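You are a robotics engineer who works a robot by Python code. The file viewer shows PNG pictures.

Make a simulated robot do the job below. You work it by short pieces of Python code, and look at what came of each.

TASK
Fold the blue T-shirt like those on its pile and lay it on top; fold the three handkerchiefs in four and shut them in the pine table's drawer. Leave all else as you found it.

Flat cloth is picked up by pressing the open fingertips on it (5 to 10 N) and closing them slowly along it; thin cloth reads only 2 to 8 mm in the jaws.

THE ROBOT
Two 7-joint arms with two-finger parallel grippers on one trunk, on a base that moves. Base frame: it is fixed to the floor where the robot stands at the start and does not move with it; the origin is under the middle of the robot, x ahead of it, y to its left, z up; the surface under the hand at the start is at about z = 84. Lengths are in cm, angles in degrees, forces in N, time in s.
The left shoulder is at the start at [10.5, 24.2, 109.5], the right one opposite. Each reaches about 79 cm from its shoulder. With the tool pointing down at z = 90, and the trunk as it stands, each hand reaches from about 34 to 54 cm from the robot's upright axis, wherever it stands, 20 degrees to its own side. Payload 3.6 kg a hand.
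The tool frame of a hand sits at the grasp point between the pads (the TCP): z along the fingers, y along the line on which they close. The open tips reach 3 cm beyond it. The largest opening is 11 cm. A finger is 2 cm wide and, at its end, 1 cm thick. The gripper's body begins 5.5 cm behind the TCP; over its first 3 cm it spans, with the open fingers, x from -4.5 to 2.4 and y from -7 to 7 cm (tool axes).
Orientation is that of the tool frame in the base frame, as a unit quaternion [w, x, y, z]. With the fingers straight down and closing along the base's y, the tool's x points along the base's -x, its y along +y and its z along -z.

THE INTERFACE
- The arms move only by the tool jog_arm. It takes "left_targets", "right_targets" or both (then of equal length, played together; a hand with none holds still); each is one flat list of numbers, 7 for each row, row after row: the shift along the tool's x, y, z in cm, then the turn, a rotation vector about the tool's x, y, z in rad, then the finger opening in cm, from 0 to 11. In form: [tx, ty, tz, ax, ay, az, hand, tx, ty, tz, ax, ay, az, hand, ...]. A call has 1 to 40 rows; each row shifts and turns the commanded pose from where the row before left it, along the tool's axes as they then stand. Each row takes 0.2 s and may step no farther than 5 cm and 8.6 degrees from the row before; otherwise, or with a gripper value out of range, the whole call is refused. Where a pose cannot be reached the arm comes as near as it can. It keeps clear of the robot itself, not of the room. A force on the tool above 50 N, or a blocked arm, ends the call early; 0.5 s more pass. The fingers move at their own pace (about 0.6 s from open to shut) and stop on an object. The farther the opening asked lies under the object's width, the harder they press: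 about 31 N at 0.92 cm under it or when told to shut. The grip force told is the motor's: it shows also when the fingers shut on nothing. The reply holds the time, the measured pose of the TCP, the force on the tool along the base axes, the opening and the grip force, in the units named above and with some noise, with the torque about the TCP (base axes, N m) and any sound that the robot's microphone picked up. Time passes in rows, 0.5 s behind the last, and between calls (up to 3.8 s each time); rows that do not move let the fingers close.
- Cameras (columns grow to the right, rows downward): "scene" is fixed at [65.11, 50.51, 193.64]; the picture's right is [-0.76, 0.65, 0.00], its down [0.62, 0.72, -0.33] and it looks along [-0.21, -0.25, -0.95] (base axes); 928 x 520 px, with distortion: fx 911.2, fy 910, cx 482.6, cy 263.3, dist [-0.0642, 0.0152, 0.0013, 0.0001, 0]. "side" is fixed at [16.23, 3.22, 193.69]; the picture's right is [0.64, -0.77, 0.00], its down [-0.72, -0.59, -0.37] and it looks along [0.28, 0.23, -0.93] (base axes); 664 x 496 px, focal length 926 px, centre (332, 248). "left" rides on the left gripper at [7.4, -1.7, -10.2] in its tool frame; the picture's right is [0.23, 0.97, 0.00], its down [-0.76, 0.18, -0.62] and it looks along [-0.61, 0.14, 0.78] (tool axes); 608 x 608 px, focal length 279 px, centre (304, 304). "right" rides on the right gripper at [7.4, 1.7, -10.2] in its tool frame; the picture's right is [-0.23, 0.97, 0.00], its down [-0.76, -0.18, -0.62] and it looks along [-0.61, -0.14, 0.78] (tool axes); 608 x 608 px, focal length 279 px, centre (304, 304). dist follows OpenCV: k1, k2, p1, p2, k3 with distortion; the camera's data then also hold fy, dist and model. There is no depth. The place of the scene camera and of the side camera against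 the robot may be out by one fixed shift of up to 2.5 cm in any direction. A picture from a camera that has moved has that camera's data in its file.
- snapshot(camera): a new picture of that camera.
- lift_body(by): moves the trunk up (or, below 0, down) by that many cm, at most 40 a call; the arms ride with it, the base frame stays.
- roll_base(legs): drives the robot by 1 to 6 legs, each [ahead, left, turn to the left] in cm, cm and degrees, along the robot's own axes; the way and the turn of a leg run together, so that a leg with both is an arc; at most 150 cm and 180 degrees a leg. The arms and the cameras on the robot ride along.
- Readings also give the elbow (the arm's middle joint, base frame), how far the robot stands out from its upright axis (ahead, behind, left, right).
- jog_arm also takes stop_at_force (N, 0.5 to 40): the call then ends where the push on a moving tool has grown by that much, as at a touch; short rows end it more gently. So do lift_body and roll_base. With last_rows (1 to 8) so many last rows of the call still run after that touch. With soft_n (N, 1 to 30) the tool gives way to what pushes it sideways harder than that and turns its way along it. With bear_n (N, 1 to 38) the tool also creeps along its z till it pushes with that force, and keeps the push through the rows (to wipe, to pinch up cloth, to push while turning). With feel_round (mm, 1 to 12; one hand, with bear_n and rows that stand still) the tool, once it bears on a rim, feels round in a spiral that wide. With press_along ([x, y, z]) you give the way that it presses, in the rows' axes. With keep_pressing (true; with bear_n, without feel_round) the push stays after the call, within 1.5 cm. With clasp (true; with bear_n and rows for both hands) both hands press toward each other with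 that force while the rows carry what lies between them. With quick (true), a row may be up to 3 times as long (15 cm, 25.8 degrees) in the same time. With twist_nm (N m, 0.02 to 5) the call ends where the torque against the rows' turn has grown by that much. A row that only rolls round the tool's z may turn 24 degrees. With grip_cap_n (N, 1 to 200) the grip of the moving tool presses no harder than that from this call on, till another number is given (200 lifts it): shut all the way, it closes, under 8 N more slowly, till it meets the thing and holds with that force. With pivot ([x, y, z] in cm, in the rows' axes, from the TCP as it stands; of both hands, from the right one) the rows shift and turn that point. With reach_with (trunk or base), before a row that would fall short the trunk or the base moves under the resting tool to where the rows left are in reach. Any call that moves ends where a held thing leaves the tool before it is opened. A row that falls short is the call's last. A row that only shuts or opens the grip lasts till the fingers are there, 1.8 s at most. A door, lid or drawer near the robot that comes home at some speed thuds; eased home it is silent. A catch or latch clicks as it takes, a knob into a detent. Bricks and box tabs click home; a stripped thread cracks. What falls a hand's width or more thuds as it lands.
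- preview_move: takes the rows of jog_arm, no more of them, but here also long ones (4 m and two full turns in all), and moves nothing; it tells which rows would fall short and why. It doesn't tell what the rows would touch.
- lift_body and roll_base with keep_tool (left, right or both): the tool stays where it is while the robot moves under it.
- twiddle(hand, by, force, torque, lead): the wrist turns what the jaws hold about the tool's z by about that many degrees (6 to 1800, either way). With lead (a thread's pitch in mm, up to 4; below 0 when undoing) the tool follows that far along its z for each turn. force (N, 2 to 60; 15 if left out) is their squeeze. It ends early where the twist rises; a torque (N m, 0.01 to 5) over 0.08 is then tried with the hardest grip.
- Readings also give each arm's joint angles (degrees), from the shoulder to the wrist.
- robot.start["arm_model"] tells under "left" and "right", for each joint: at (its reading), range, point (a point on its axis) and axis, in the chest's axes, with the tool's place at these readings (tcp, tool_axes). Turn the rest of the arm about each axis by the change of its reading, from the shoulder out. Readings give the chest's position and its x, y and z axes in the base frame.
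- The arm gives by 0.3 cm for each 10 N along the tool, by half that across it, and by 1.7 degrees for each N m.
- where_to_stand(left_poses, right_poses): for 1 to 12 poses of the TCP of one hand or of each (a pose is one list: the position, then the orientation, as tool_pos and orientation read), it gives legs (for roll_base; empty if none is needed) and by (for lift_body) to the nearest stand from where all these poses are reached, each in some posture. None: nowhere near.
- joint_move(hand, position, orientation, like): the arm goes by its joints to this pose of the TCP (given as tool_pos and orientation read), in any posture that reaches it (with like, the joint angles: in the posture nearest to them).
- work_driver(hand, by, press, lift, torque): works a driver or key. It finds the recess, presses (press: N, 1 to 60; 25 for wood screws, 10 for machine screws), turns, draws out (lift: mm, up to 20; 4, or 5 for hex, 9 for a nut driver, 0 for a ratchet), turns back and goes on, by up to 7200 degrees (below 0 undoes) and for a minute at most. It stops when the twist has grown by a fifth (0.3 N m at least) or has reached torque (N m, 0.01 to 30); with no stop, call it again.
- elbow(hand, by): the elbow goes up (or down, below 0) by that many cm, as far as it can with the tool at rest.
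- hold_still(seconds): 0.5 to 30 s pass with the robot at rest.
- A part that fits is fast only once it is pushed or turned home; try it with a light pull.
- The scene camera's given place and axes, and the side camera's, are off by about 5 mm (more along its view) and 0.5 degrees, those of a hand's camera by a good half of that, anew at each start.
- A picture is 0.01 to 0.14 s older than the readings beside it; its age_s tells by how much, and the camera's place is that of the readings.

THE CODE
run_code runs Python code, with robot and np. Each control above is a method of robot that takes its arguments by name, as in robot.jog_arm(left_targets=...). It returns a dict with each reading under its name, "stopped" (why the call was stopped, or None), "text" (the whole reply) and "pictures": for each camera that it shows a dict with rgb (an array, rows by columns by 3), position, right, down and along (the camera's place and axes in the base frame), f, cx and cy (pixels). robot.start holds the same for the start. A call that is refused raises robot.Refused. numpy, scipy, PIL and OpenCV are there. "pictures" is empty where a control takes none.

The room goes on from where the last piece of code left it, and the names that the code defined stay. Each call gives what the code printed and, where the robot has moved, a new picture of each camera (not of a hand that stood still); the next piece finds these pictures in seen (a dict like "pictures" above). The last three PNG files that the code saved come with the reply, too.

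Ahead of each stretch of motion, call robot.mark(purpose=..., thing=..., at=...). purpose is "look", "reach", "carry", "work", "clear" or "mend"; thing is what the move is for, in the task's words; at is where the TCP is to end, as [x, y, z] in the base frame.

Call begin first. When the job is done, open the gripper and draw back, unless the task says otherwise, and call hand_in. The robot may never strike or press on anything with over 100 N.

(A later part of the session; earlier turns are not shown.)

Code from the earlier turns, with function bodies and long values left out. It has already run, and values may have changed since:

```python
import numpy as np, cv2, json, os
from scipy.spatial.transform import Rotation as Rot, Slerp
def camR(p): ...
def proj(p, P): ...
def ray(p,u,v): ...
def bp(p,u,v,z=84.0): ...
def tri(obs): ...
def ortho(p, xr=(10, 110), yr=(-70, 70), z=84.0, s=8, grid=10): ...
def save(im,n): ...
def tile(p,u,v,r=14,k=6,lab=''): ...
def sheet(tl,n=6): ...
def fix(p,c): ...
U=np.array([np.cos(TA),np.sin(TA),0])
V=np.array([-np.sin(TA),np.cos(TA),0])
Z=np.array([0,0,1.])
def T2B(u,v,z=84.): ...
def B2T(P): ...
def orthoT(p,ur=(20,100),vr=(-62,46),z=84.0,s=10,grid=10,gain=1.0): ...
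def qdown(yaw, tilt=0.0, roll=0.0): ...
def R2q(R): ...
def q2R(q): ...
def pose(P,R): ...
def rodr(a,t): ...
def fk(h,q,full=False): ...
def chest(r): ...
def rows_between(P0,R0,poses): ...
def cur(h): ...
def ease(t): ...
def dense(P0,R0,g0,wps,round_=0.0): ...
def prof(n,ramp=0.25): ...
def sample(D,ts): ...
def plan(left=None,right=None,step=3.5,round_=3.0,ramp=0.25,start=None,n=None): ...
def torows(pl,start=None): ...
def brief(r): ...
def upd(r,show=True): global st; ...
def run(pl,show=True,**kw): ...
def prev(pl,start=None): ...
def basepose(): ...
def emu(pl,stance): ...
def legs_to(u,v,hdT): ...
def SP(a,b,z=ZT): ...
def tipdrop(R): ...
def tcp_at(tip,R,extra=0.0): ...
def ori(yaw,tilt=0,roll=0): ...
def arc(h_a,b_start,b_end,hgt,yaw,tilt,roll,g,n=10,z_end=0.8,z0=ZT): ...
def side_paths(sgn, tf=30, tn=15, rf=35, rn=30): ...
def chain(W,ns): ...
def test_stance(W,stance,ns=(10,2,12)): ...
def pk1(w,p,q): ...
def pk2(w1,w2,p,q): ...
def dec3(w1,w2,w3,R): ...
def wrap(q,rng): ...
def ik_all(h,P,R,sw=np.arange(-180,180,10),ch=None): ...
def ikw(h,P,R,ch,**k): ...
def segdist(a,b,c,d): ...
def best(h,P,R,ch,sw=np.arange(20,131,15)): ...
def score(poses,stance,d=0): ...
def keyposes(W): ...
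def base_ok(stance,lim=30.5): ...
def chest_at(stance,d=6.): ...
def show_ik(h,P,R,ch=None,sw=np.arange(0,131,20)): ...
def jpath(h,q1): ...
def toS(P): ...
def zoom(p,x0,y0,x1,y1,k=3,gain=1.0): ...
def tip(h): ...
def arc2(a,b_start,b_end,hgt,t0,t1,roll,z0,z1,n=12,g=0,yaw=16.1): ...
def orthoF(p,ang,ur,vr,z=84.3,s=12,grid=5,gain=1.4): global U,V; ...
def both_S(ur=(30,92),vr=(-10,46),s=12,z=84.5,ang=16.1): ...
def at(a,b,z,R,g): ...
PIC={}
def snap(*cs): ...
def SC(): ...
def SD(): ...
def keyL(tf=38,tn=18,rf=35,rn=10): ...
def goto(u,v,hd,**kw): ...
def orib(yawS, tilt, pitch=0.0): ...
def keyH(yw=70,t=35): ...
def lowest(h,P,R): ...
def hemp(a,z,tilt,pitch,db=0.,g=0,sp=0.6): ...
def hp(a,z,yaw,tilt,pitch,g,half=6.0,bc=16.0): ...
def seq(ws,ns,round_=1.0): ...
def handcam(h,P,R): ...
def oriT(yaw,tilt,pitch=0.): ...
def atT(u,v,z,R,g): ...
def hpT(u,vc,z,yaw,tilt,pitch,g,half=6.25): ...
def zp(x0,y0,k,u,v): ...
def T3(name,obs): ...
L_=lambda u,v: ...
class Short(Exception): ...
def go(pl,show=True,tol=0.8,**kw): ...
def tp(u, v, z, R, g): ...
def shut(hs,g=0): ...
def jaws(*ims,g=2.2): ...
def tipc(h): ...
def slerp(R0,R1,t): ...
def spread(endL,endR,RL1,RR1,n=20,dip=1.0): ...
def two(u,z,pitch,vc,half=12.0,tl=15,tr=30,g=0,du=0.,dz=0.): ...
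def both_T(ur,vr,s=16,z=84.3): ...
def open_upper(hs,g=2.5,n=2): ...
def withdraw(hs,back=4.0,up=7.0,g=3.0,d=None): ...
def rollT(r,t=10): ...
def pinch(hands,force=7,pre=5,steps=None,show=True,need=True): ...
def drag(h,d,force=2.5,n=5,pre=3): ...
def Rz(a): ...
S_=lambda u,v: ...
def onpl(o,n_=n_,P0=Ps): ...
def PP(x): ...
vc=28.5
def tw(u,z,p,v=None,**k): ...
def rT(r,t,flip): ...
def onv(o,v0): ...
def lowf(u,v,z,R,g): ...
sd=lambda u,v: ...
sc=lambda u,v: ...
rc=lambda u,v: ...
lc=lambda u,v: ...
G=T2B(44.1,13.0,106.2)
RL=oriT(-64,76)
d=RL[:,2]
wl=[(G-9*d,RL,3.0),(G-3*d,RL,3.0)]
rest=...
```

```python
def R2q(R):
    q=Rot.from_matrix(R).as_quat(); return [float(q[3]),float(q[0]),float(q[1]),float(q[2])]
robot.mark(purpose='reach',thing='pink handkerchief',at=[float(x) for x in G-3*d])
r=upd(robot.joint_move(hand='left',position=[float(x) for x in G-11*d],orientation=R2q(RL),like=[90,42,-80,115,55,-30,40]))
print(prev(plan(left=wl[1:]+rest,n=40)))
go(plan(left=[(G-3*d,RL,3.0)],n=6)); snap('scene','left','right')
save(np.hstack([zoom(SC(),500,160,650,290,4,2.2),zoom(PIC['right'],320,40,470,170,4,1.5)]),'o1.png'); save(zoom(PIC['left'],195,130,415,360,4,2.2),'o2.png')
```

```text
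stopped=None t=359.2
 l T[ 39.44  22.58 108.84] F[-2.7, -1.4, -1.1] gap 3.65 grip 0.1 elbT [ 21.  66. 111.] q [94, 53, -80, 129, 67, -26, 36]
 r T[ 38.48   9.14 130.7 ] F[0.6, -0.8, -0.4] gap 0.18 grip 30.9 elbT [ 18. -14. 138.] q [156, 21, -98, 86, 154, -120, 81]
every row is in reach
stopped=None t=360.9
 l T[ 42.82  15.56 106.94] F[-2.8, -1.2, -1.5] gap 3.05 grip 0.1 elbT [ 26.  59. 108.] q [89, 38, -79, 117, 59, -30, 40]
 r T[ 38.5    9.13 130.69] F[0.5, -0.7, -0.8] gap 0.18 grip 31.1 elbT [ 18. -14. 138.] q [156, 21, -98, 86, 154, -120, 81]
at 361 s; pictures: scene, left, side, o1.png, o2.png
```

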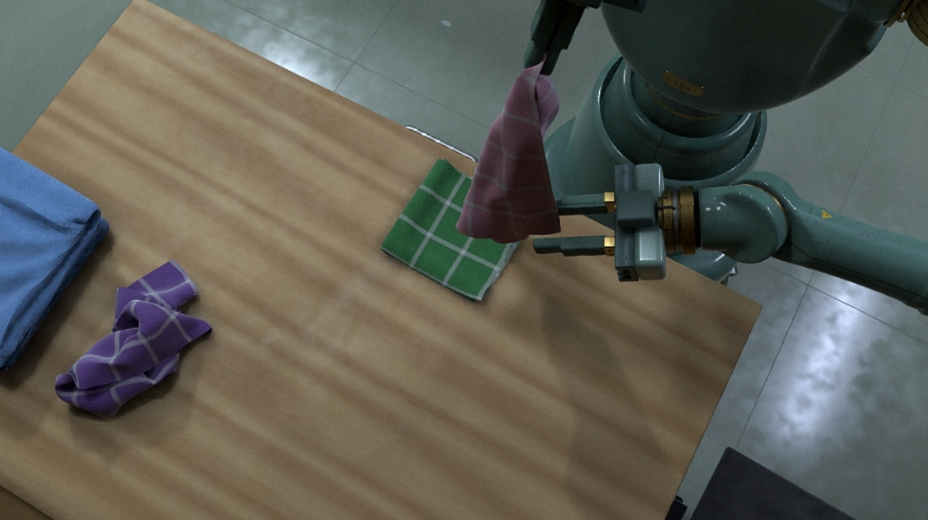

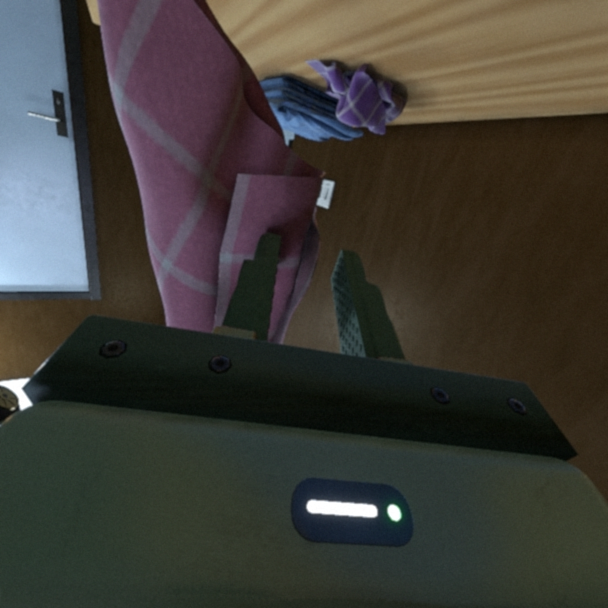

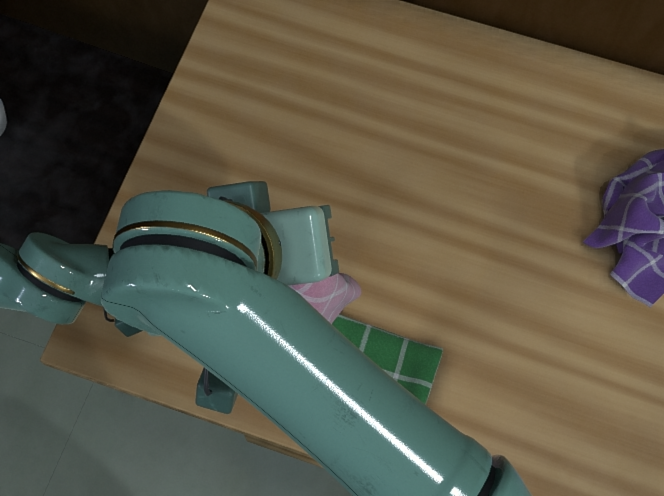

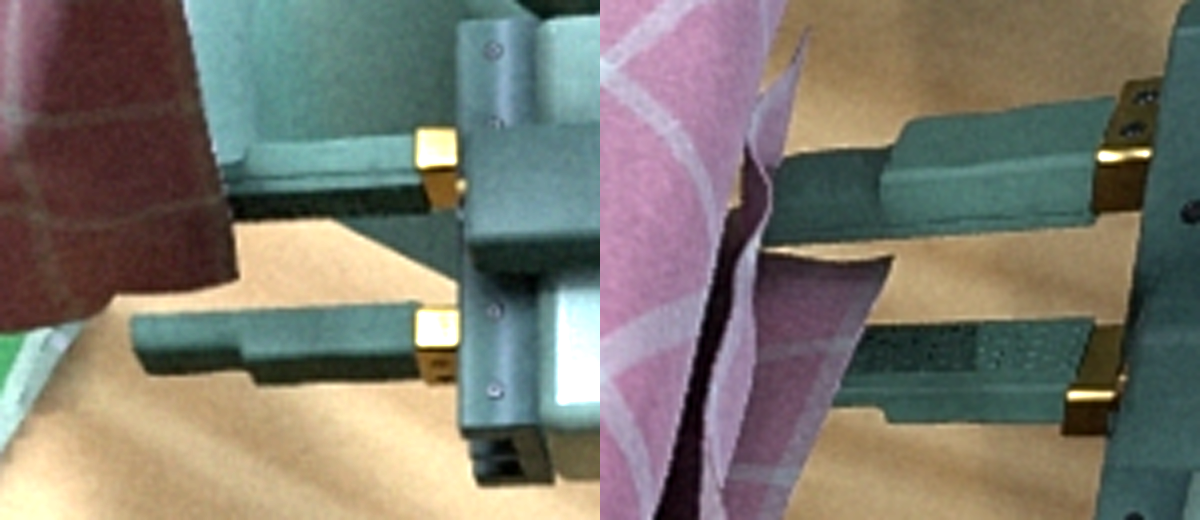

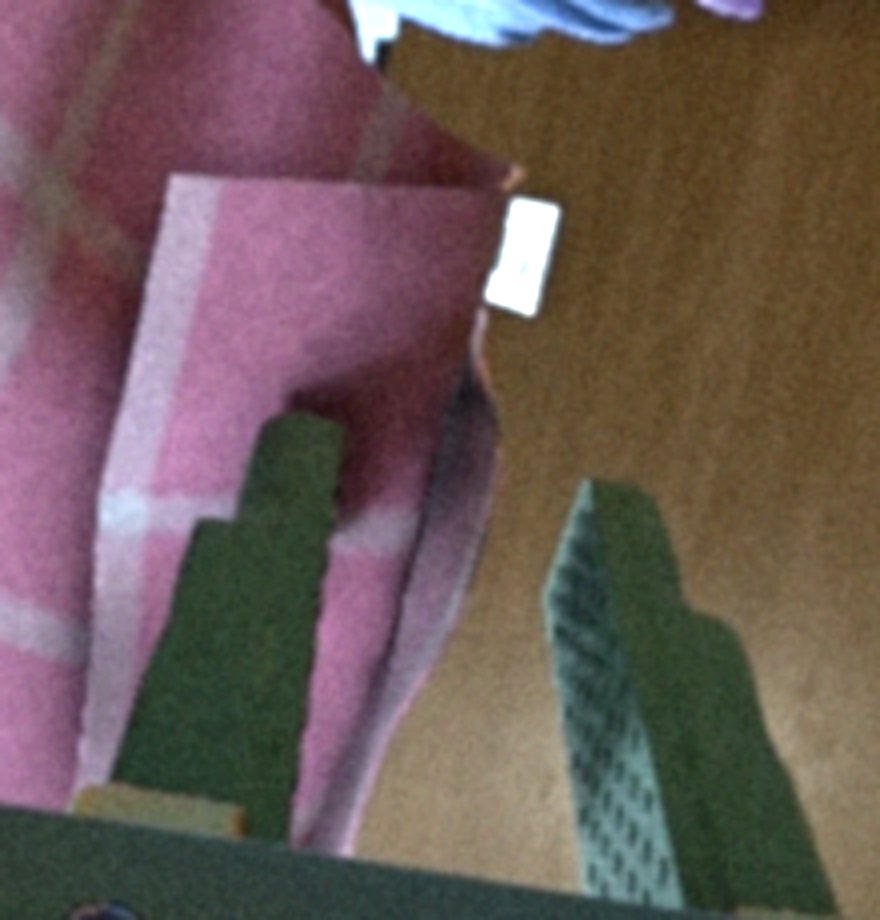

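```python
P,R=cur('left'); r=run({'left':[(P-0.25*R[:,2],R,0),(P-0.25*R[:,2],R,0)]},show=False); r=shut(['left'])
if r['left_finger_gap']<0.08: raise Short('empty')
print(np.linalg.norm(tipc('left')-tipc('right')))
robot.mark(purpose='work',thing='pink handkerchief',at=[float(x) for x in T2B(35,vc+12.6,119)])
pl=spread((35,25+12.3,116),(35,25-12.3,116),oriT(-90,10,10),oriT(90,25,10),n=20)
go(pl); snap('scene','side','left','right'); save(zoom(SC(),520,70,860,380,3,2.2),'o1.png')
```

```text
stopped=None t=362.8
 l T[ 42.73  15.84 106.97] F[-2.6, -1.3, -1.4] gap 0.18 grip 31.1 elbT [ 26.  60. 108.] q [89, 38, -79, 118, 59, -29, 40]
 r T[ 38.51   9.13 130.69] F[0.6, -0.7, -0.9] gap 0.18 grip 30.7 elbT [ 18. -14. 138.] q [156, 21, -98, 86, 154, -120, 81]
22.610536829072682
stopped=None t=367.3
 l T[ 34.38  37.83 118.87] F[-0.7, -0.2, -0.7] gap 0.18 grip 31.1 elbT [ 17.  65. 128.] q [144, 50, -96, 110, 158, -111, 8]
 r T[ 34.56  11.49 118.61] F[0.3, -0.5, 0.3] gap 0.18 grip 30.6 elbT [ 26. -22. 122.] q [119, 36, -68, 109, 145, -107, 23]
at 369 s; pictures: scene, right, left, side, o1.png
```

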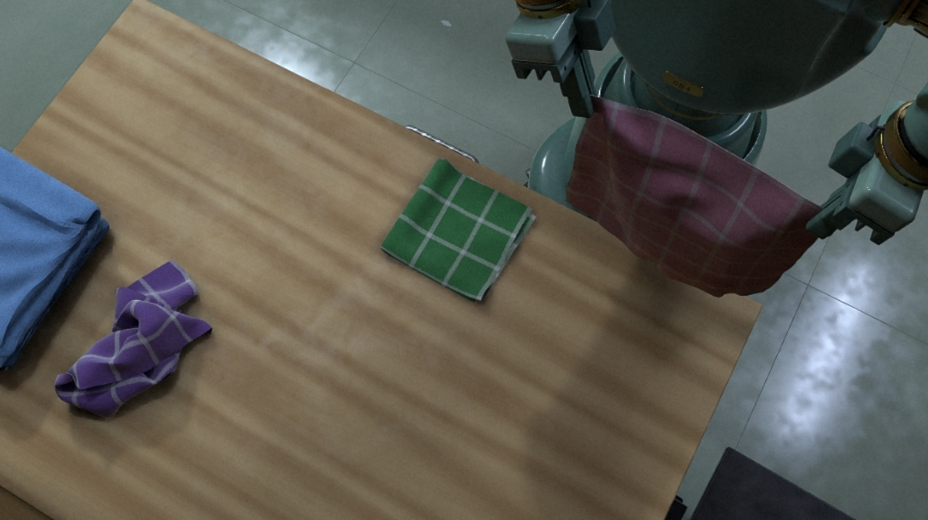

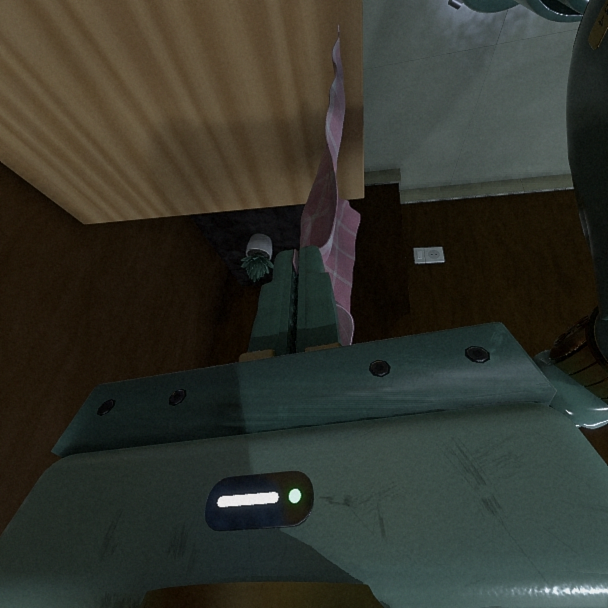

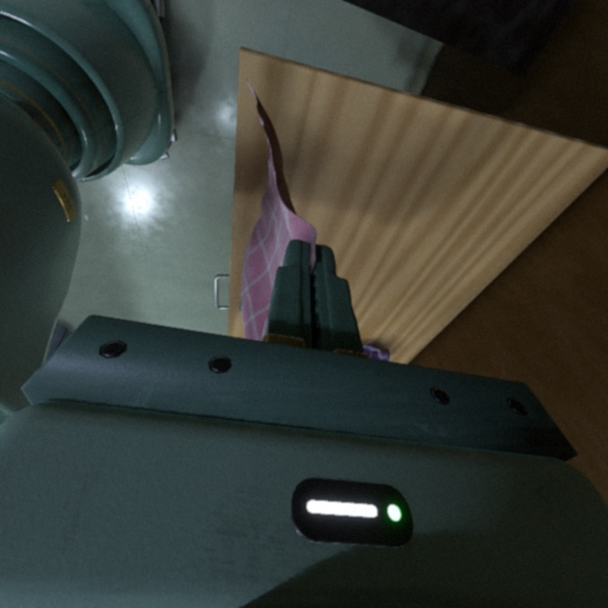

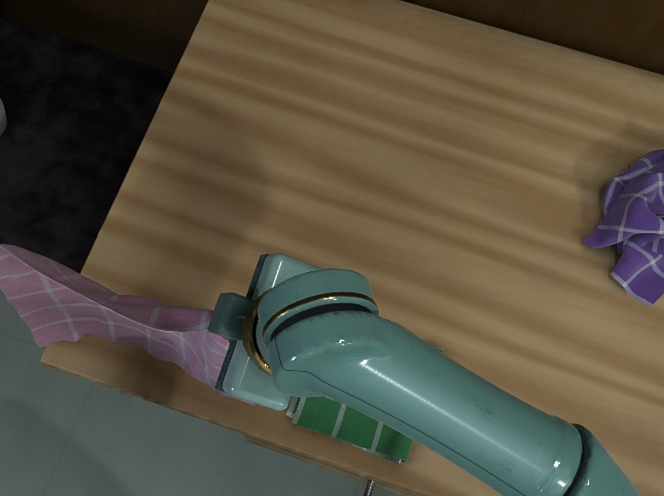

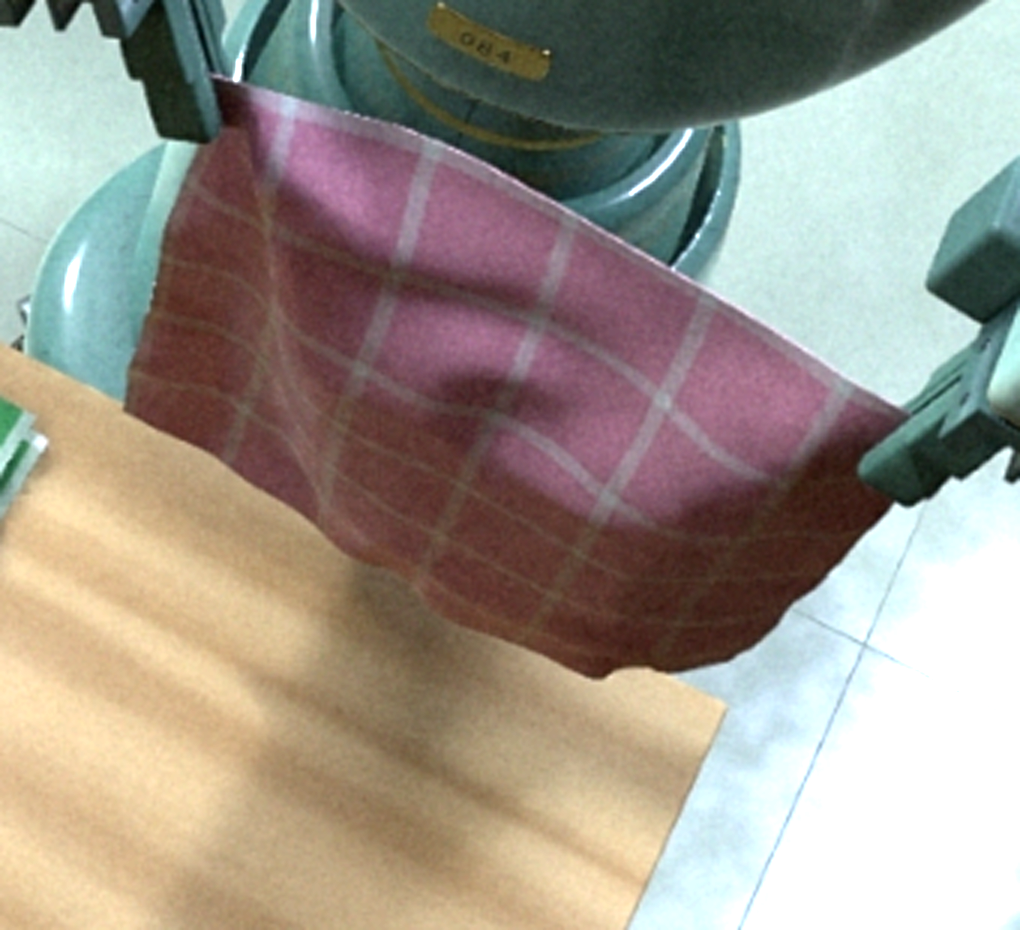

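```python
def onu(o,u0):
    C=B2T(np.array(o[0]['position'])); d=B2T(ray(*o)); return (C+d*(u0-C[0])/d[0])
sc=lambda u,v:(SC(),)+zp(520,70,3,u,v)
for q in [(213,72),(290,92),(436,140),(572,208),(710,286),(848,378),(908,415),(205,145),(125,410),(600,680)]: print(q,onu(sc(*q),35.0).round(1))
print(B2T(tipc('right')),B2T(tipc('left')))
jaws(PIC['left']['rgb'],PIC['right']['rgb'])
```

```text
(213, 72) [ 35.   13.1 119.4]
(290, 92) [ 35.   15.6 120.3]
(436, 140) [ 35.   20.2 121.4]
(572, 208) [ 35.   24.7 121.2]
(710, 286) [ 35.   29.3 120.5]
(848, 378) [ 35.   34.3 119.1]
(908, 415) [ 35.   36.4 118.7]
(205, 145) [ 35.   13.3 114.9]
(125, 410) [35.  12.6 91.7]
(600, 680) [35.  34.4 88.4]
[ 35.03164231  12.762733   115.93647502] [ 34.90722383  37.29633066 115.96395721]
at 369 s; pictures: o1.png
```

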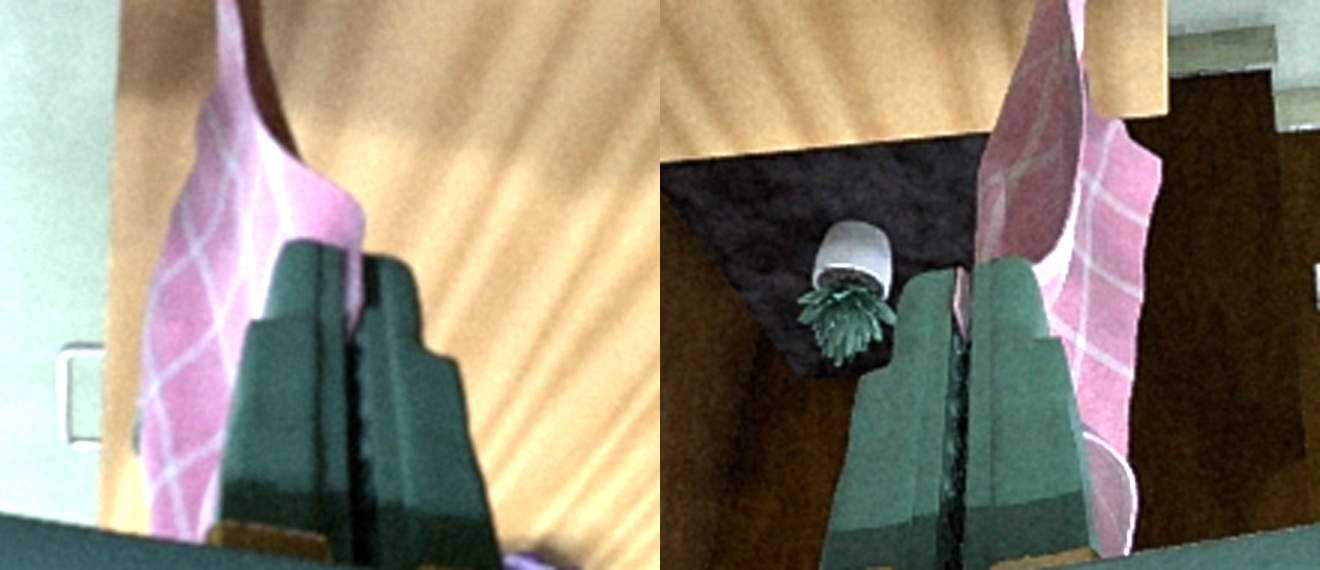

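```python
H=12.55; vc=28.75; TR=20
def tw(u,z,p,v=None,**k): return two(u,z,p,vc if v is None else v,H,10,TR,**k)
w1=[tw(27,113.5,10,vc-1),tw(26,111,10),tw(26,107,10)]
w2=[tw(34,106.5,10),tw(44,102.5,10),tw(53,95,10),tw(58.8,89,10)]
pl=seq([w1,w2],[8,18],round_=2.0)
robot.mark(purpose='work',thing='pink handkerchief',at=[float(x) for x in pl['left'][-1][0]])
go(pl); snap('scene','side'); both_T((26,66),(8,48),15)
```

```text
stopped=None t=374.8
 l T[58.32 41.89 91.81] F[-1.0, -0.5, -0.7] gap 0.18 grip 30.5 elbT [ 28.  56. 113.] q [101, 31, -96, 59, 122, -84, -39]
 r T[58.38 15.16 91.8 ] F[-0.1, -0.2, 0.5] gap 0.18 grip 31.0 elbT [ 31.  -7. 108.] q [90, 8, -71, 50, 106, -90, -27]
at 375 s; pictures: scene, right, left, side, o1.png
```

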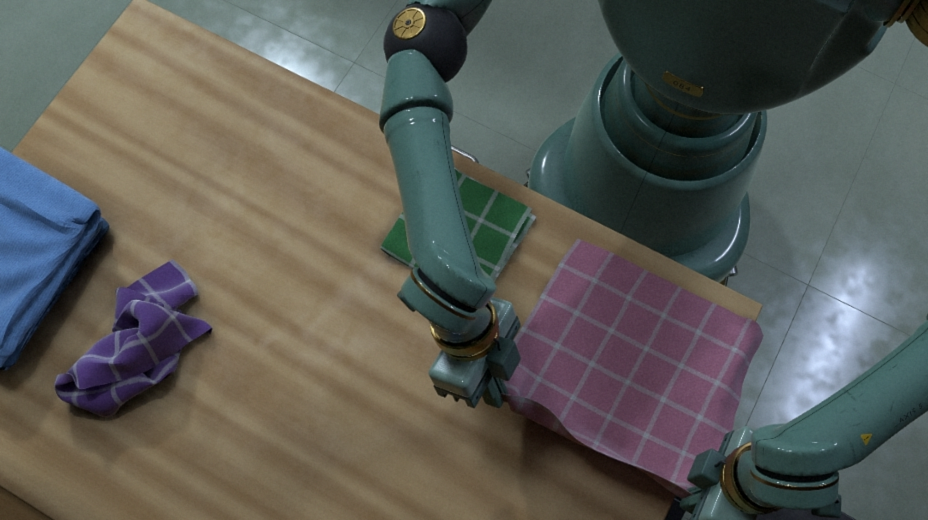

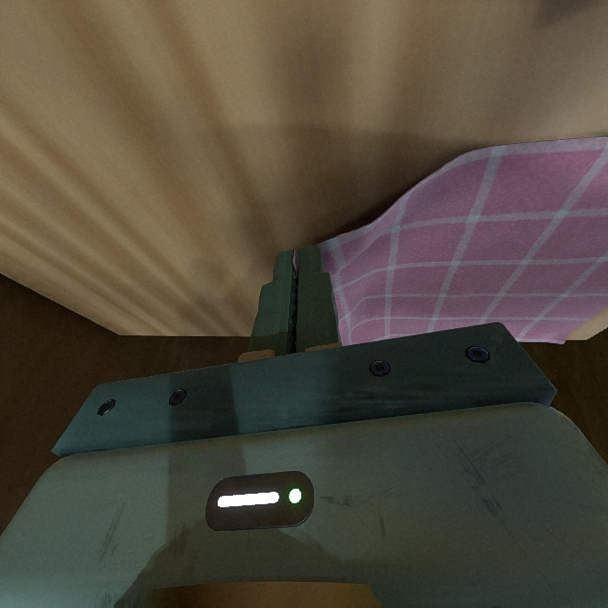

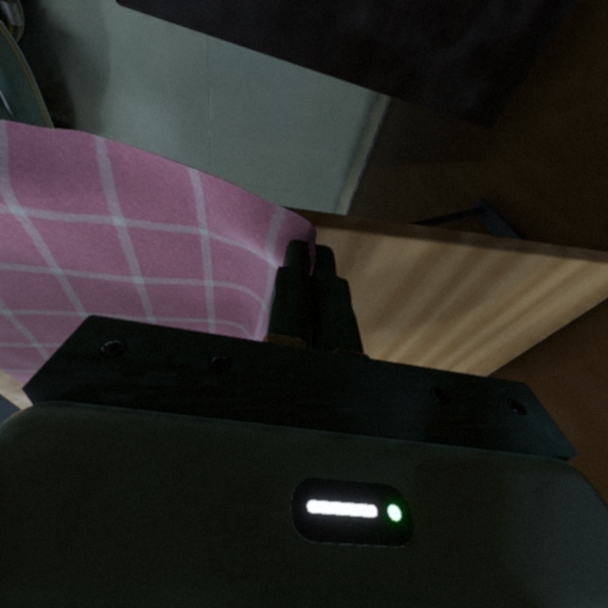

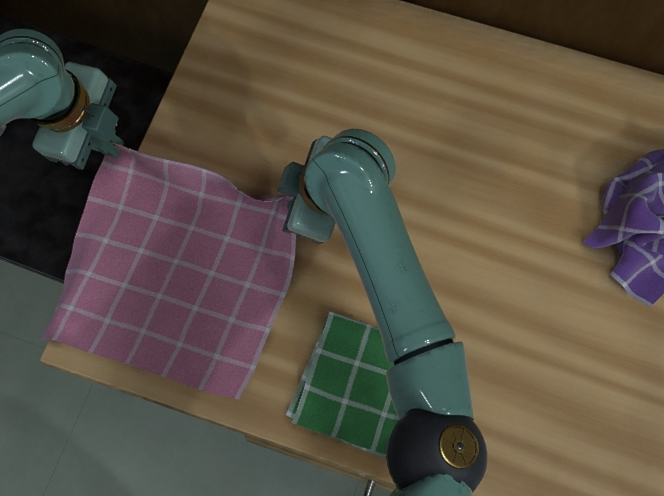

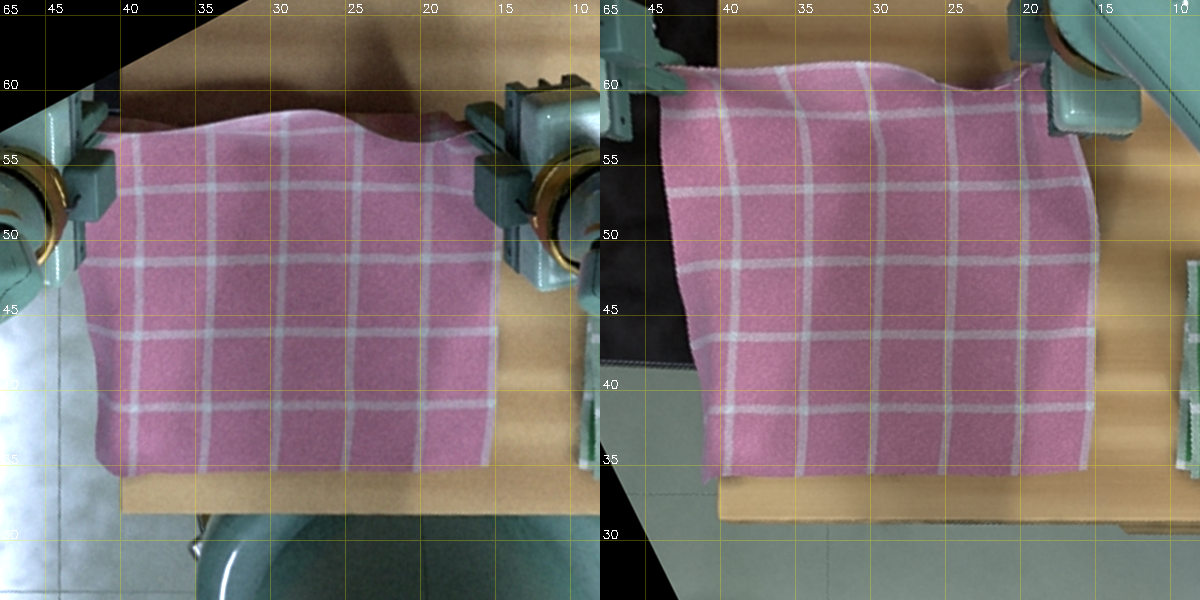

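```python
robot.mark(purpose='work',thing='pink handkerchief',at=[float(x) for x in tw(37.1,86.3,50)[0][0]])
pl=seq([[tw(57,92,10),tw(53.6,93.9,20)]],[5],round_=2.0); go(pl,show=False)
r=upd(robot.roll_base(legs=[[-7,0,0]]),False); print(B2T(basepose()[0]),basepose()[1]-20.8)
vc=29.3
pl=seq([[tw(40.4,90.5,42),tw(37.1,86.3,50)]],[8],round_=2.0); go(pl); snap('scene','side','left','right'); both_T((26,56),(8,48),15); 
```

```text
[-15.62051286  18.1284632    0.        ] 0.09999999999999787
stopped=None t=380.9
 l T[34.85 42.35 88.16] F[-1.0, -0.2, -1.6] gap 0.18 grip 30.2 elbT [  7.  70. 109.] q [85, 67, -101, 131, 33, -63, 14]
 r T[34.96 15.74 88.04] F[0.9, -1.3, 0.3] gap 0.18 grip 30.8 elbT [ 18. -19.  98.] q [69, 31, -84, 122, 38, -85, 19]
at 381 s; pictures: scene, right, left, side, o1.png
```

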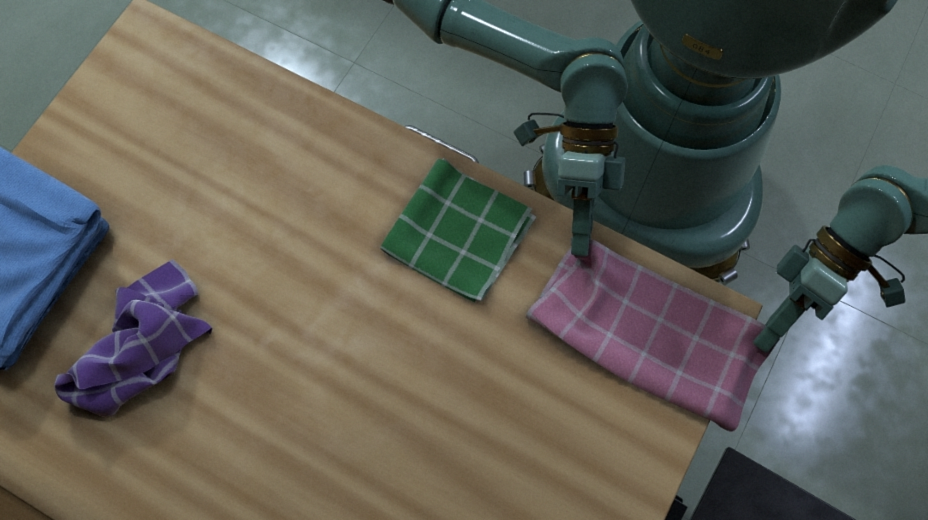

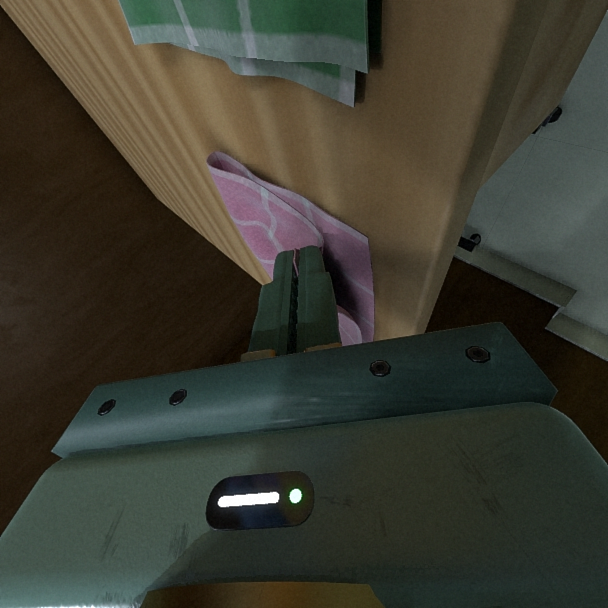

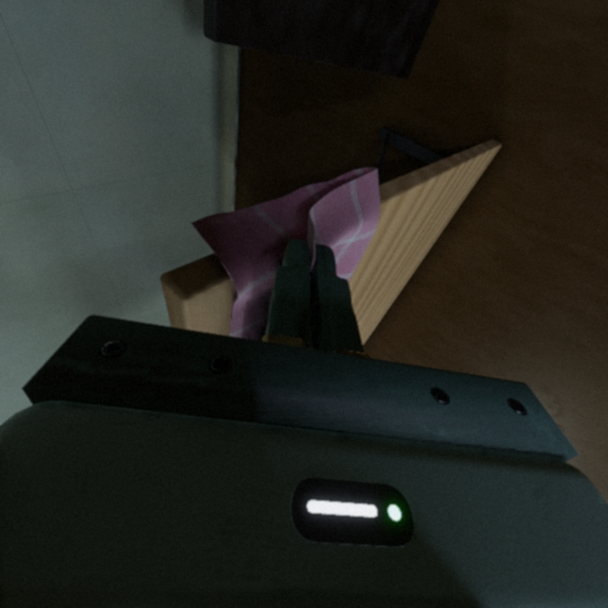

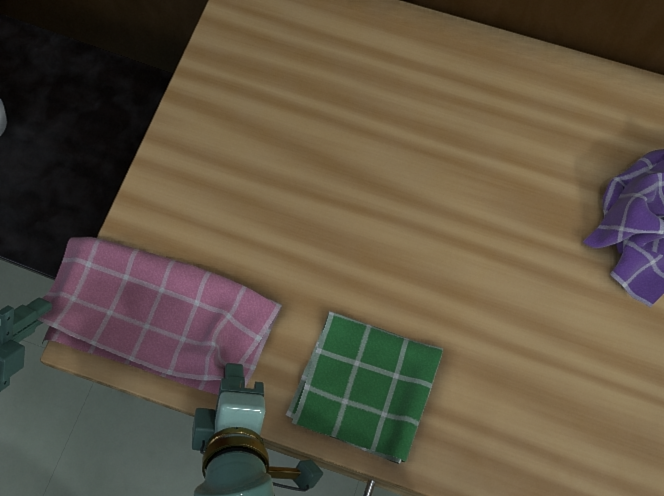

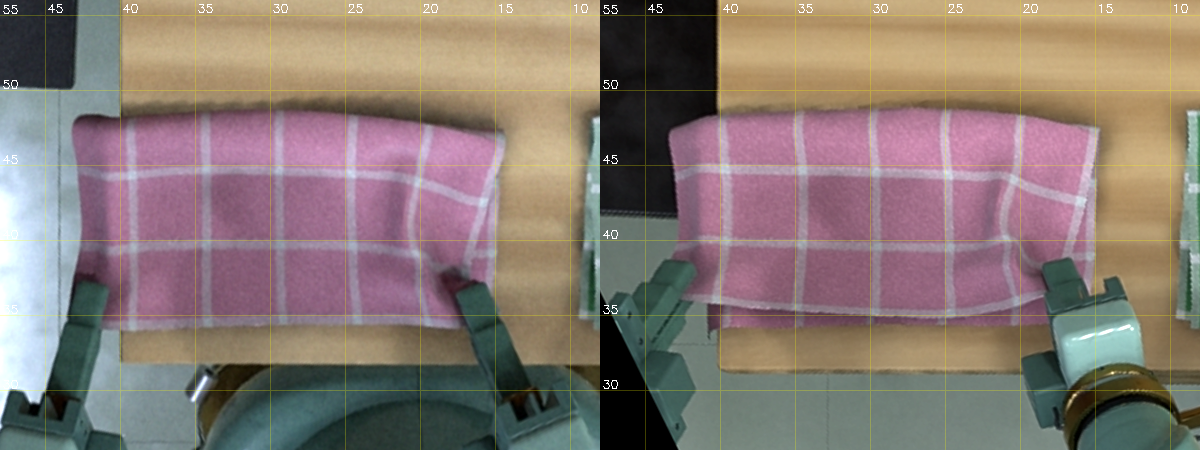

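```python
for tr_ in (-8,-3,2):
    pl=plan(left=[tp(36.6,vc+H,85.7,oriT(-90,10,50),0)],right=[tp(37.2,vc-H-0.3,85.6,oriT(90,tr_,50),0)],n=5); t=prev(pl); print(tr_,t[:120])
    if t.startswith('every'): break
go(pl); snap('scene','side','right'); both_T((26,56),(8,48),15)
```

```text
-8 every row is in reach
stopped=None t=382.2
 l T[34.33 42.38 87.54] F[-1.4, -0.1, -1.4] gap 0.18 grip 30.5 elbT [  7.  70. 108.] q [84, 67, -101, 131, 32, -63, 14]
 r T[34.94 16.84 87.51] F[1.3, -1.3, -0.4] gap 0.18 grip 31.0 elbT [18. -9. 94.] q [63, 11, -79, 110, 54, -136, 41]
at 382 s; pictures: scene, right, left, side, o1.png
```

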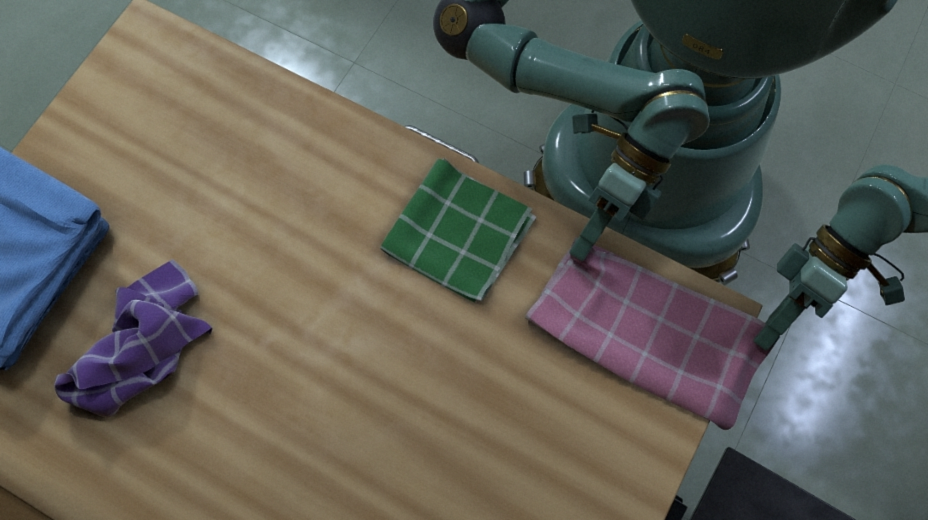

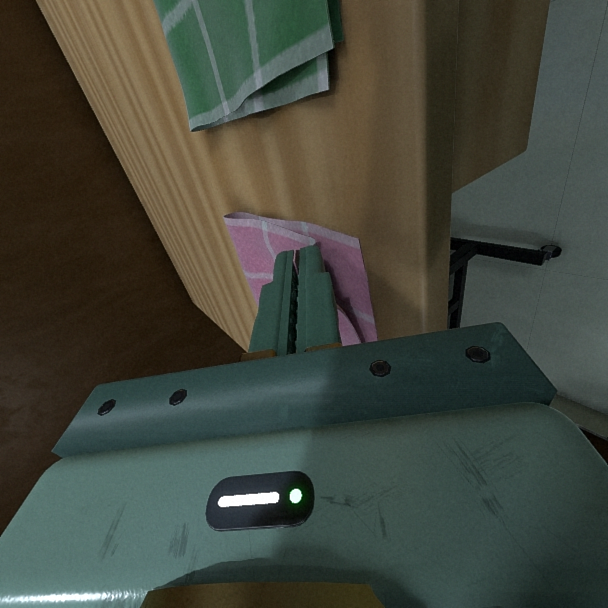

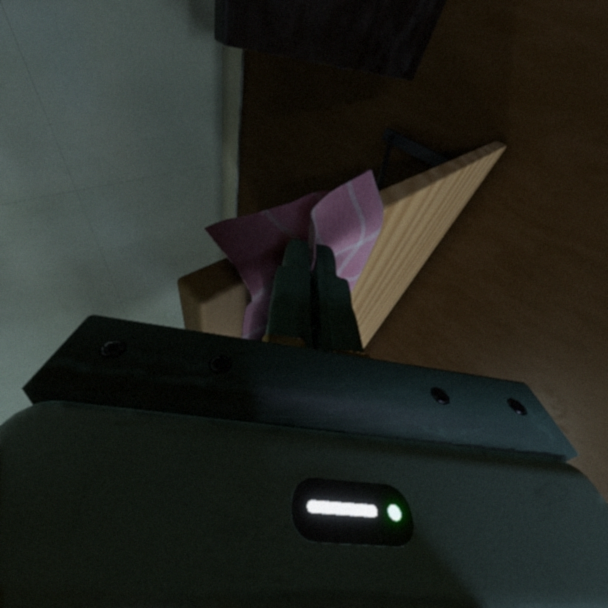

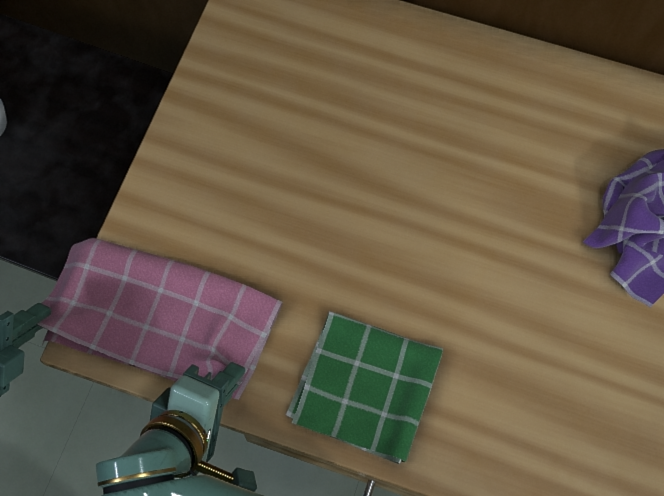

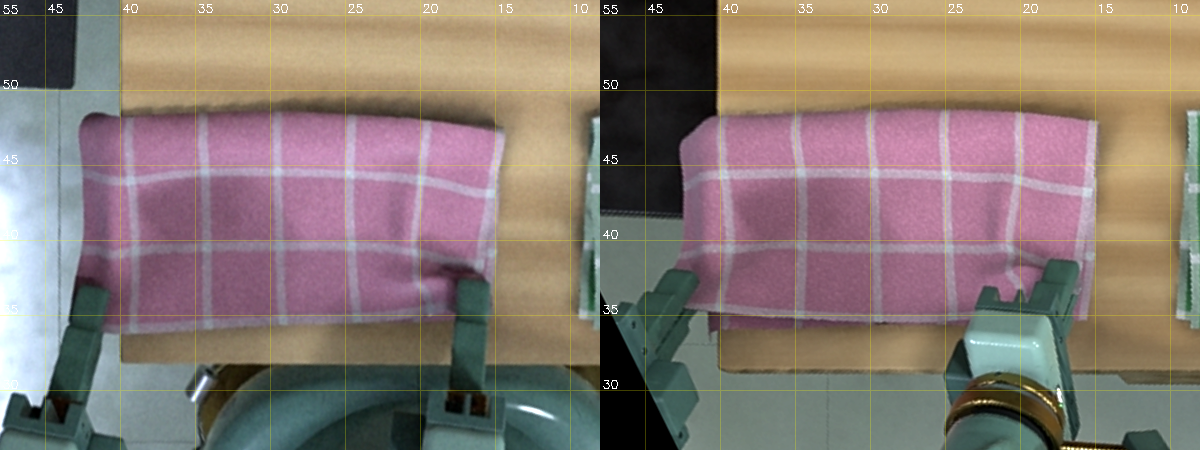

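```python
robot.mark(purpose='clear',thing='pink handkerchief',at=[float(x) for x in T2B(38,-10,103)])
go(open_upper(['left','right']),show=False)
PL,RL=cur('left'); PR,RR=cur('right'); uc=41.4; RC=rT(-98,15,1)
wl=[(PL+V*4.5+Z*0.2,RL,3),tp(39.5,51,86,slerp(RL,RC,0.65),5),lowf(uc-1,47.0,79.7,RC,7)]
wr=[(PR-V*3.0-U*1.5+Z*0.2,RR,3),(PR-V*5-U*1.5+Z*4,RR,3),tp(40,-10,100,oriT(60,15,15),3)]
robot.mark(purpose='reach',thing='pink handkerchief',at=[float(x) for x in wl[-1][0]])
pl=plan(left=wl,right=wr,n=18,round_=2.0); go(pl); snap('scene','side','left'); both_T((26,56),(8,52),14)
save(zoom(PIC['left'],150,60,460,380,3,2.0),'o2.png')
```

```text
stopped=None t=387.5
 l T[39.65 50.36 82.81] F[-2.6, -1.4, -1.0] gap 6.99 grip 0.0 elbT [11. 61. 95.] q [50, 39, -47, 35, -55, 110, -61]
 r T[ 38.72 -10.68 102.74] F[0.4, -0.1, 0.2] gap 3.08 grip 0.1 elbT [ 12. -29. 103.] q [65, 50, -28, 109, 116, -127, 24]
at 387 s; pictures: scene, right, left, side, o1.png, o2.png
```

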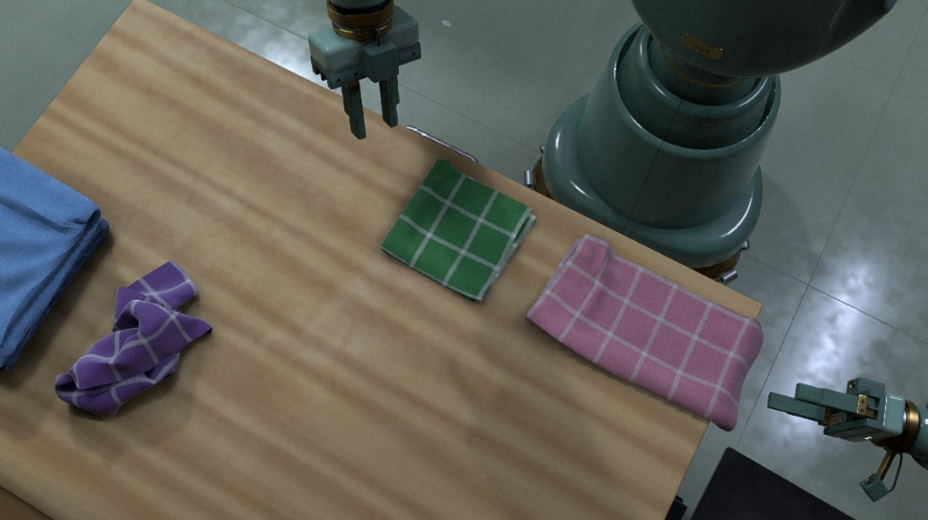

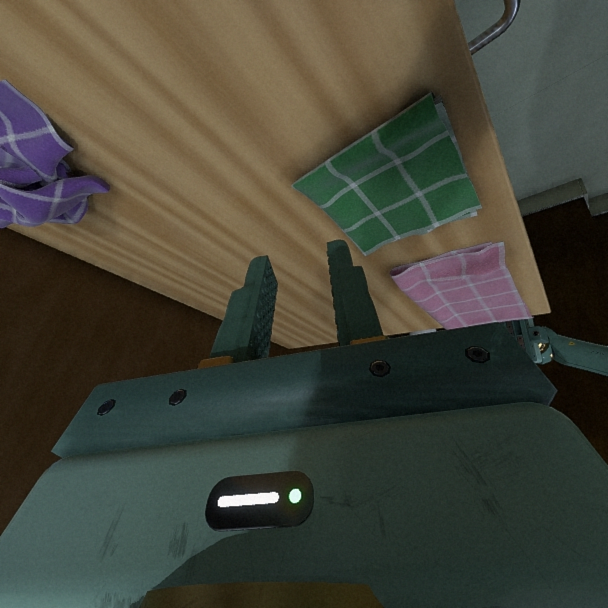

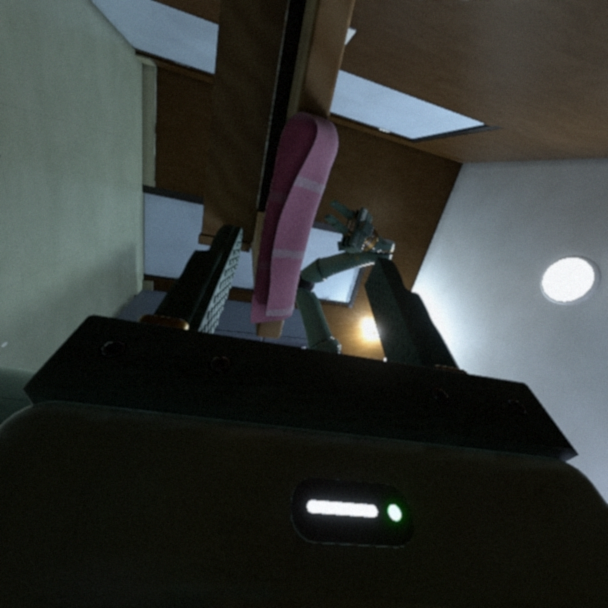

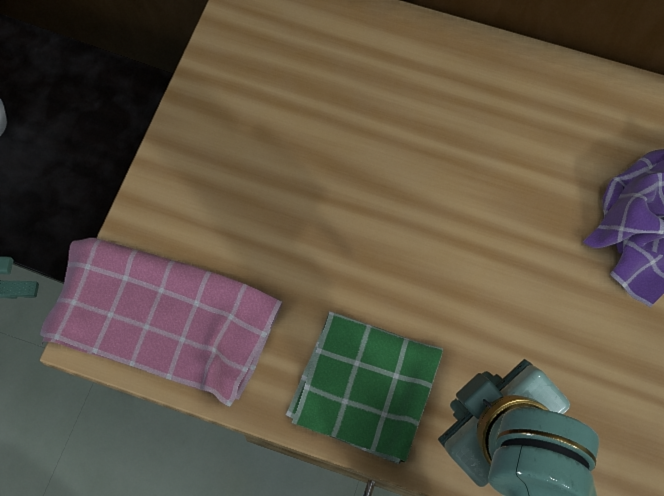

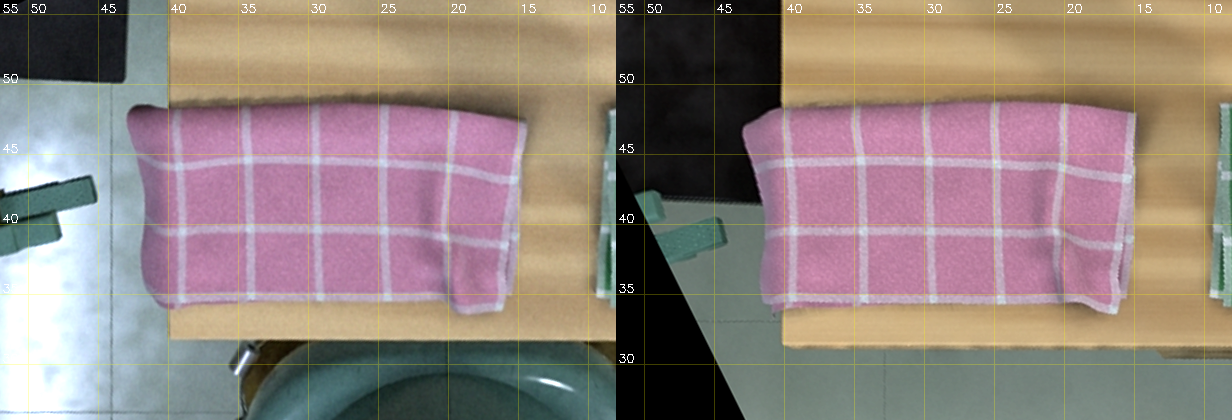

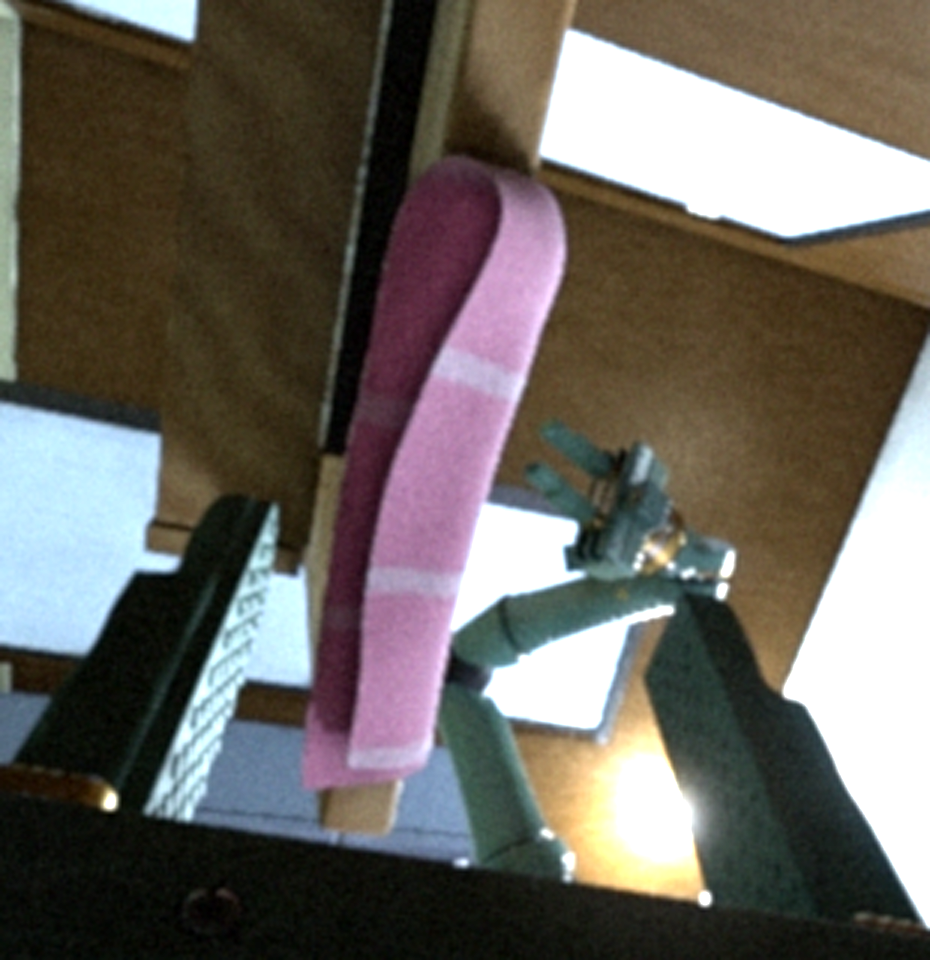

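```python
lc=lambda u,v:(PIC['left'],)+zp(150,60,3,u,v)
for n,q in dict(top44=(432,368),top39=(368,578),topmid=(385,480),bot44=(358,405),bot39=(325,618),botmid=(340,510),botnear=(303,785)).items(): print(n,onv(lc(*q),41.3),onv(lc(*q),42.2))
```

```text
top44 [44.1 41.3 82.8] [44.1 42.2 82.7]
top39 [39.  41.3 82.3] [39.2 42.2 82.2]
topmid [41.4 41.3 82.3] [41.6 42.2 82.1]
bot44 [43.  41.3 81.3] [43.  42.2 81.3]
bot39 [37.8 41.3 81.4] [38.1 42.2 81.3]
botmid [40.5 41.3 81.3] [40.7 42.2 81.2]
botnear [33.  41.3 81.5] [33.5 42.2 81.5]
at 387 s; pictures: none, as the robot has not moved
```

```python
robot.mark(purpose='reach',thing='pink handkerchief',at=[float(x) for x in lowf(uc,41.1,84.2,RC,0)[0]])
pl=plan(left=[lowf(uc,39.5,80.5,RC,7)],n=5,round_=1.0)
pl['left']+=[lowf(uc,v,z,RC,g) for v,z,g in [(39.6,81.1,7),(40.2,81.45,7),(40.9,81.9,7),(41.3,82.6,7),(41.35,83.4,7)]]
go(pl); snap('scene','side','left')
save(zoom(PIC['left'],150,60,460,380,3,2.5),'o2.png'); save(np.hstack([zoom(SC(),690,290,810,440,5,1.5),zoom(SD(),0,225,120,375,5,1.8)]),'o1.png')
```

```text
stopped=None t=389.9
 l T[40.58 44.21 85.34] F[2.7, -11.6, -24.8] gap 7.38 grip 12.9 elbT [ 9. 62. 94.] q [45, 42, -42, 57, -49, 88, -45]
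 r T[ 38.92 -10.78 102.71] F[0.2, -0.5, 0.3] gap 3.08 grip 0.1 elbT [ 12. -29. 103.] q [66, 50, -28, 109, 116, -127, 24]
left short by 1.23 t_ft_torque: [0.04, 0.03, 0.01]
right_finger_gap: 3.08
right_grip_force: 0.1
right_joint angles: [65.5, 49.5, -27.7, 109.2, 115.8, -127.2, 23.8]
right_elbow: [21.7, -22.39, 103.0]
left joints allow a turn about the tool's z of: [130.0, -240.0]
trunk travel left (down, up): [-25.0, 51.3]
robot x, y, heading: [-21.03, 11.38, 20.9]
stands out: [63.0, 29.0, 51.0, 55.0]
chest position: [-14.26, 14.14, 113.66]
chest axes: [[0.9147, 0.3521, -0.1985], [-0.3592, 0.9333, 0.0004], [0.1854, 0.0709, 0.9801]]
Traceback (most recent call last):
  File "code135", line 4, in <module>
    go(pl); snap('scene','side','left')
    ~~^^^^
  File "code55", line 10, in go
    if e>tol: print(h,'short by',round(e,2),r['text'][-500:]); raise Short('fell short')
                                                               ^^^^^^^^^^^^^^^^^^^^^^^^^
Short: fell short
at 390 s; pictures: scene, left, side
```

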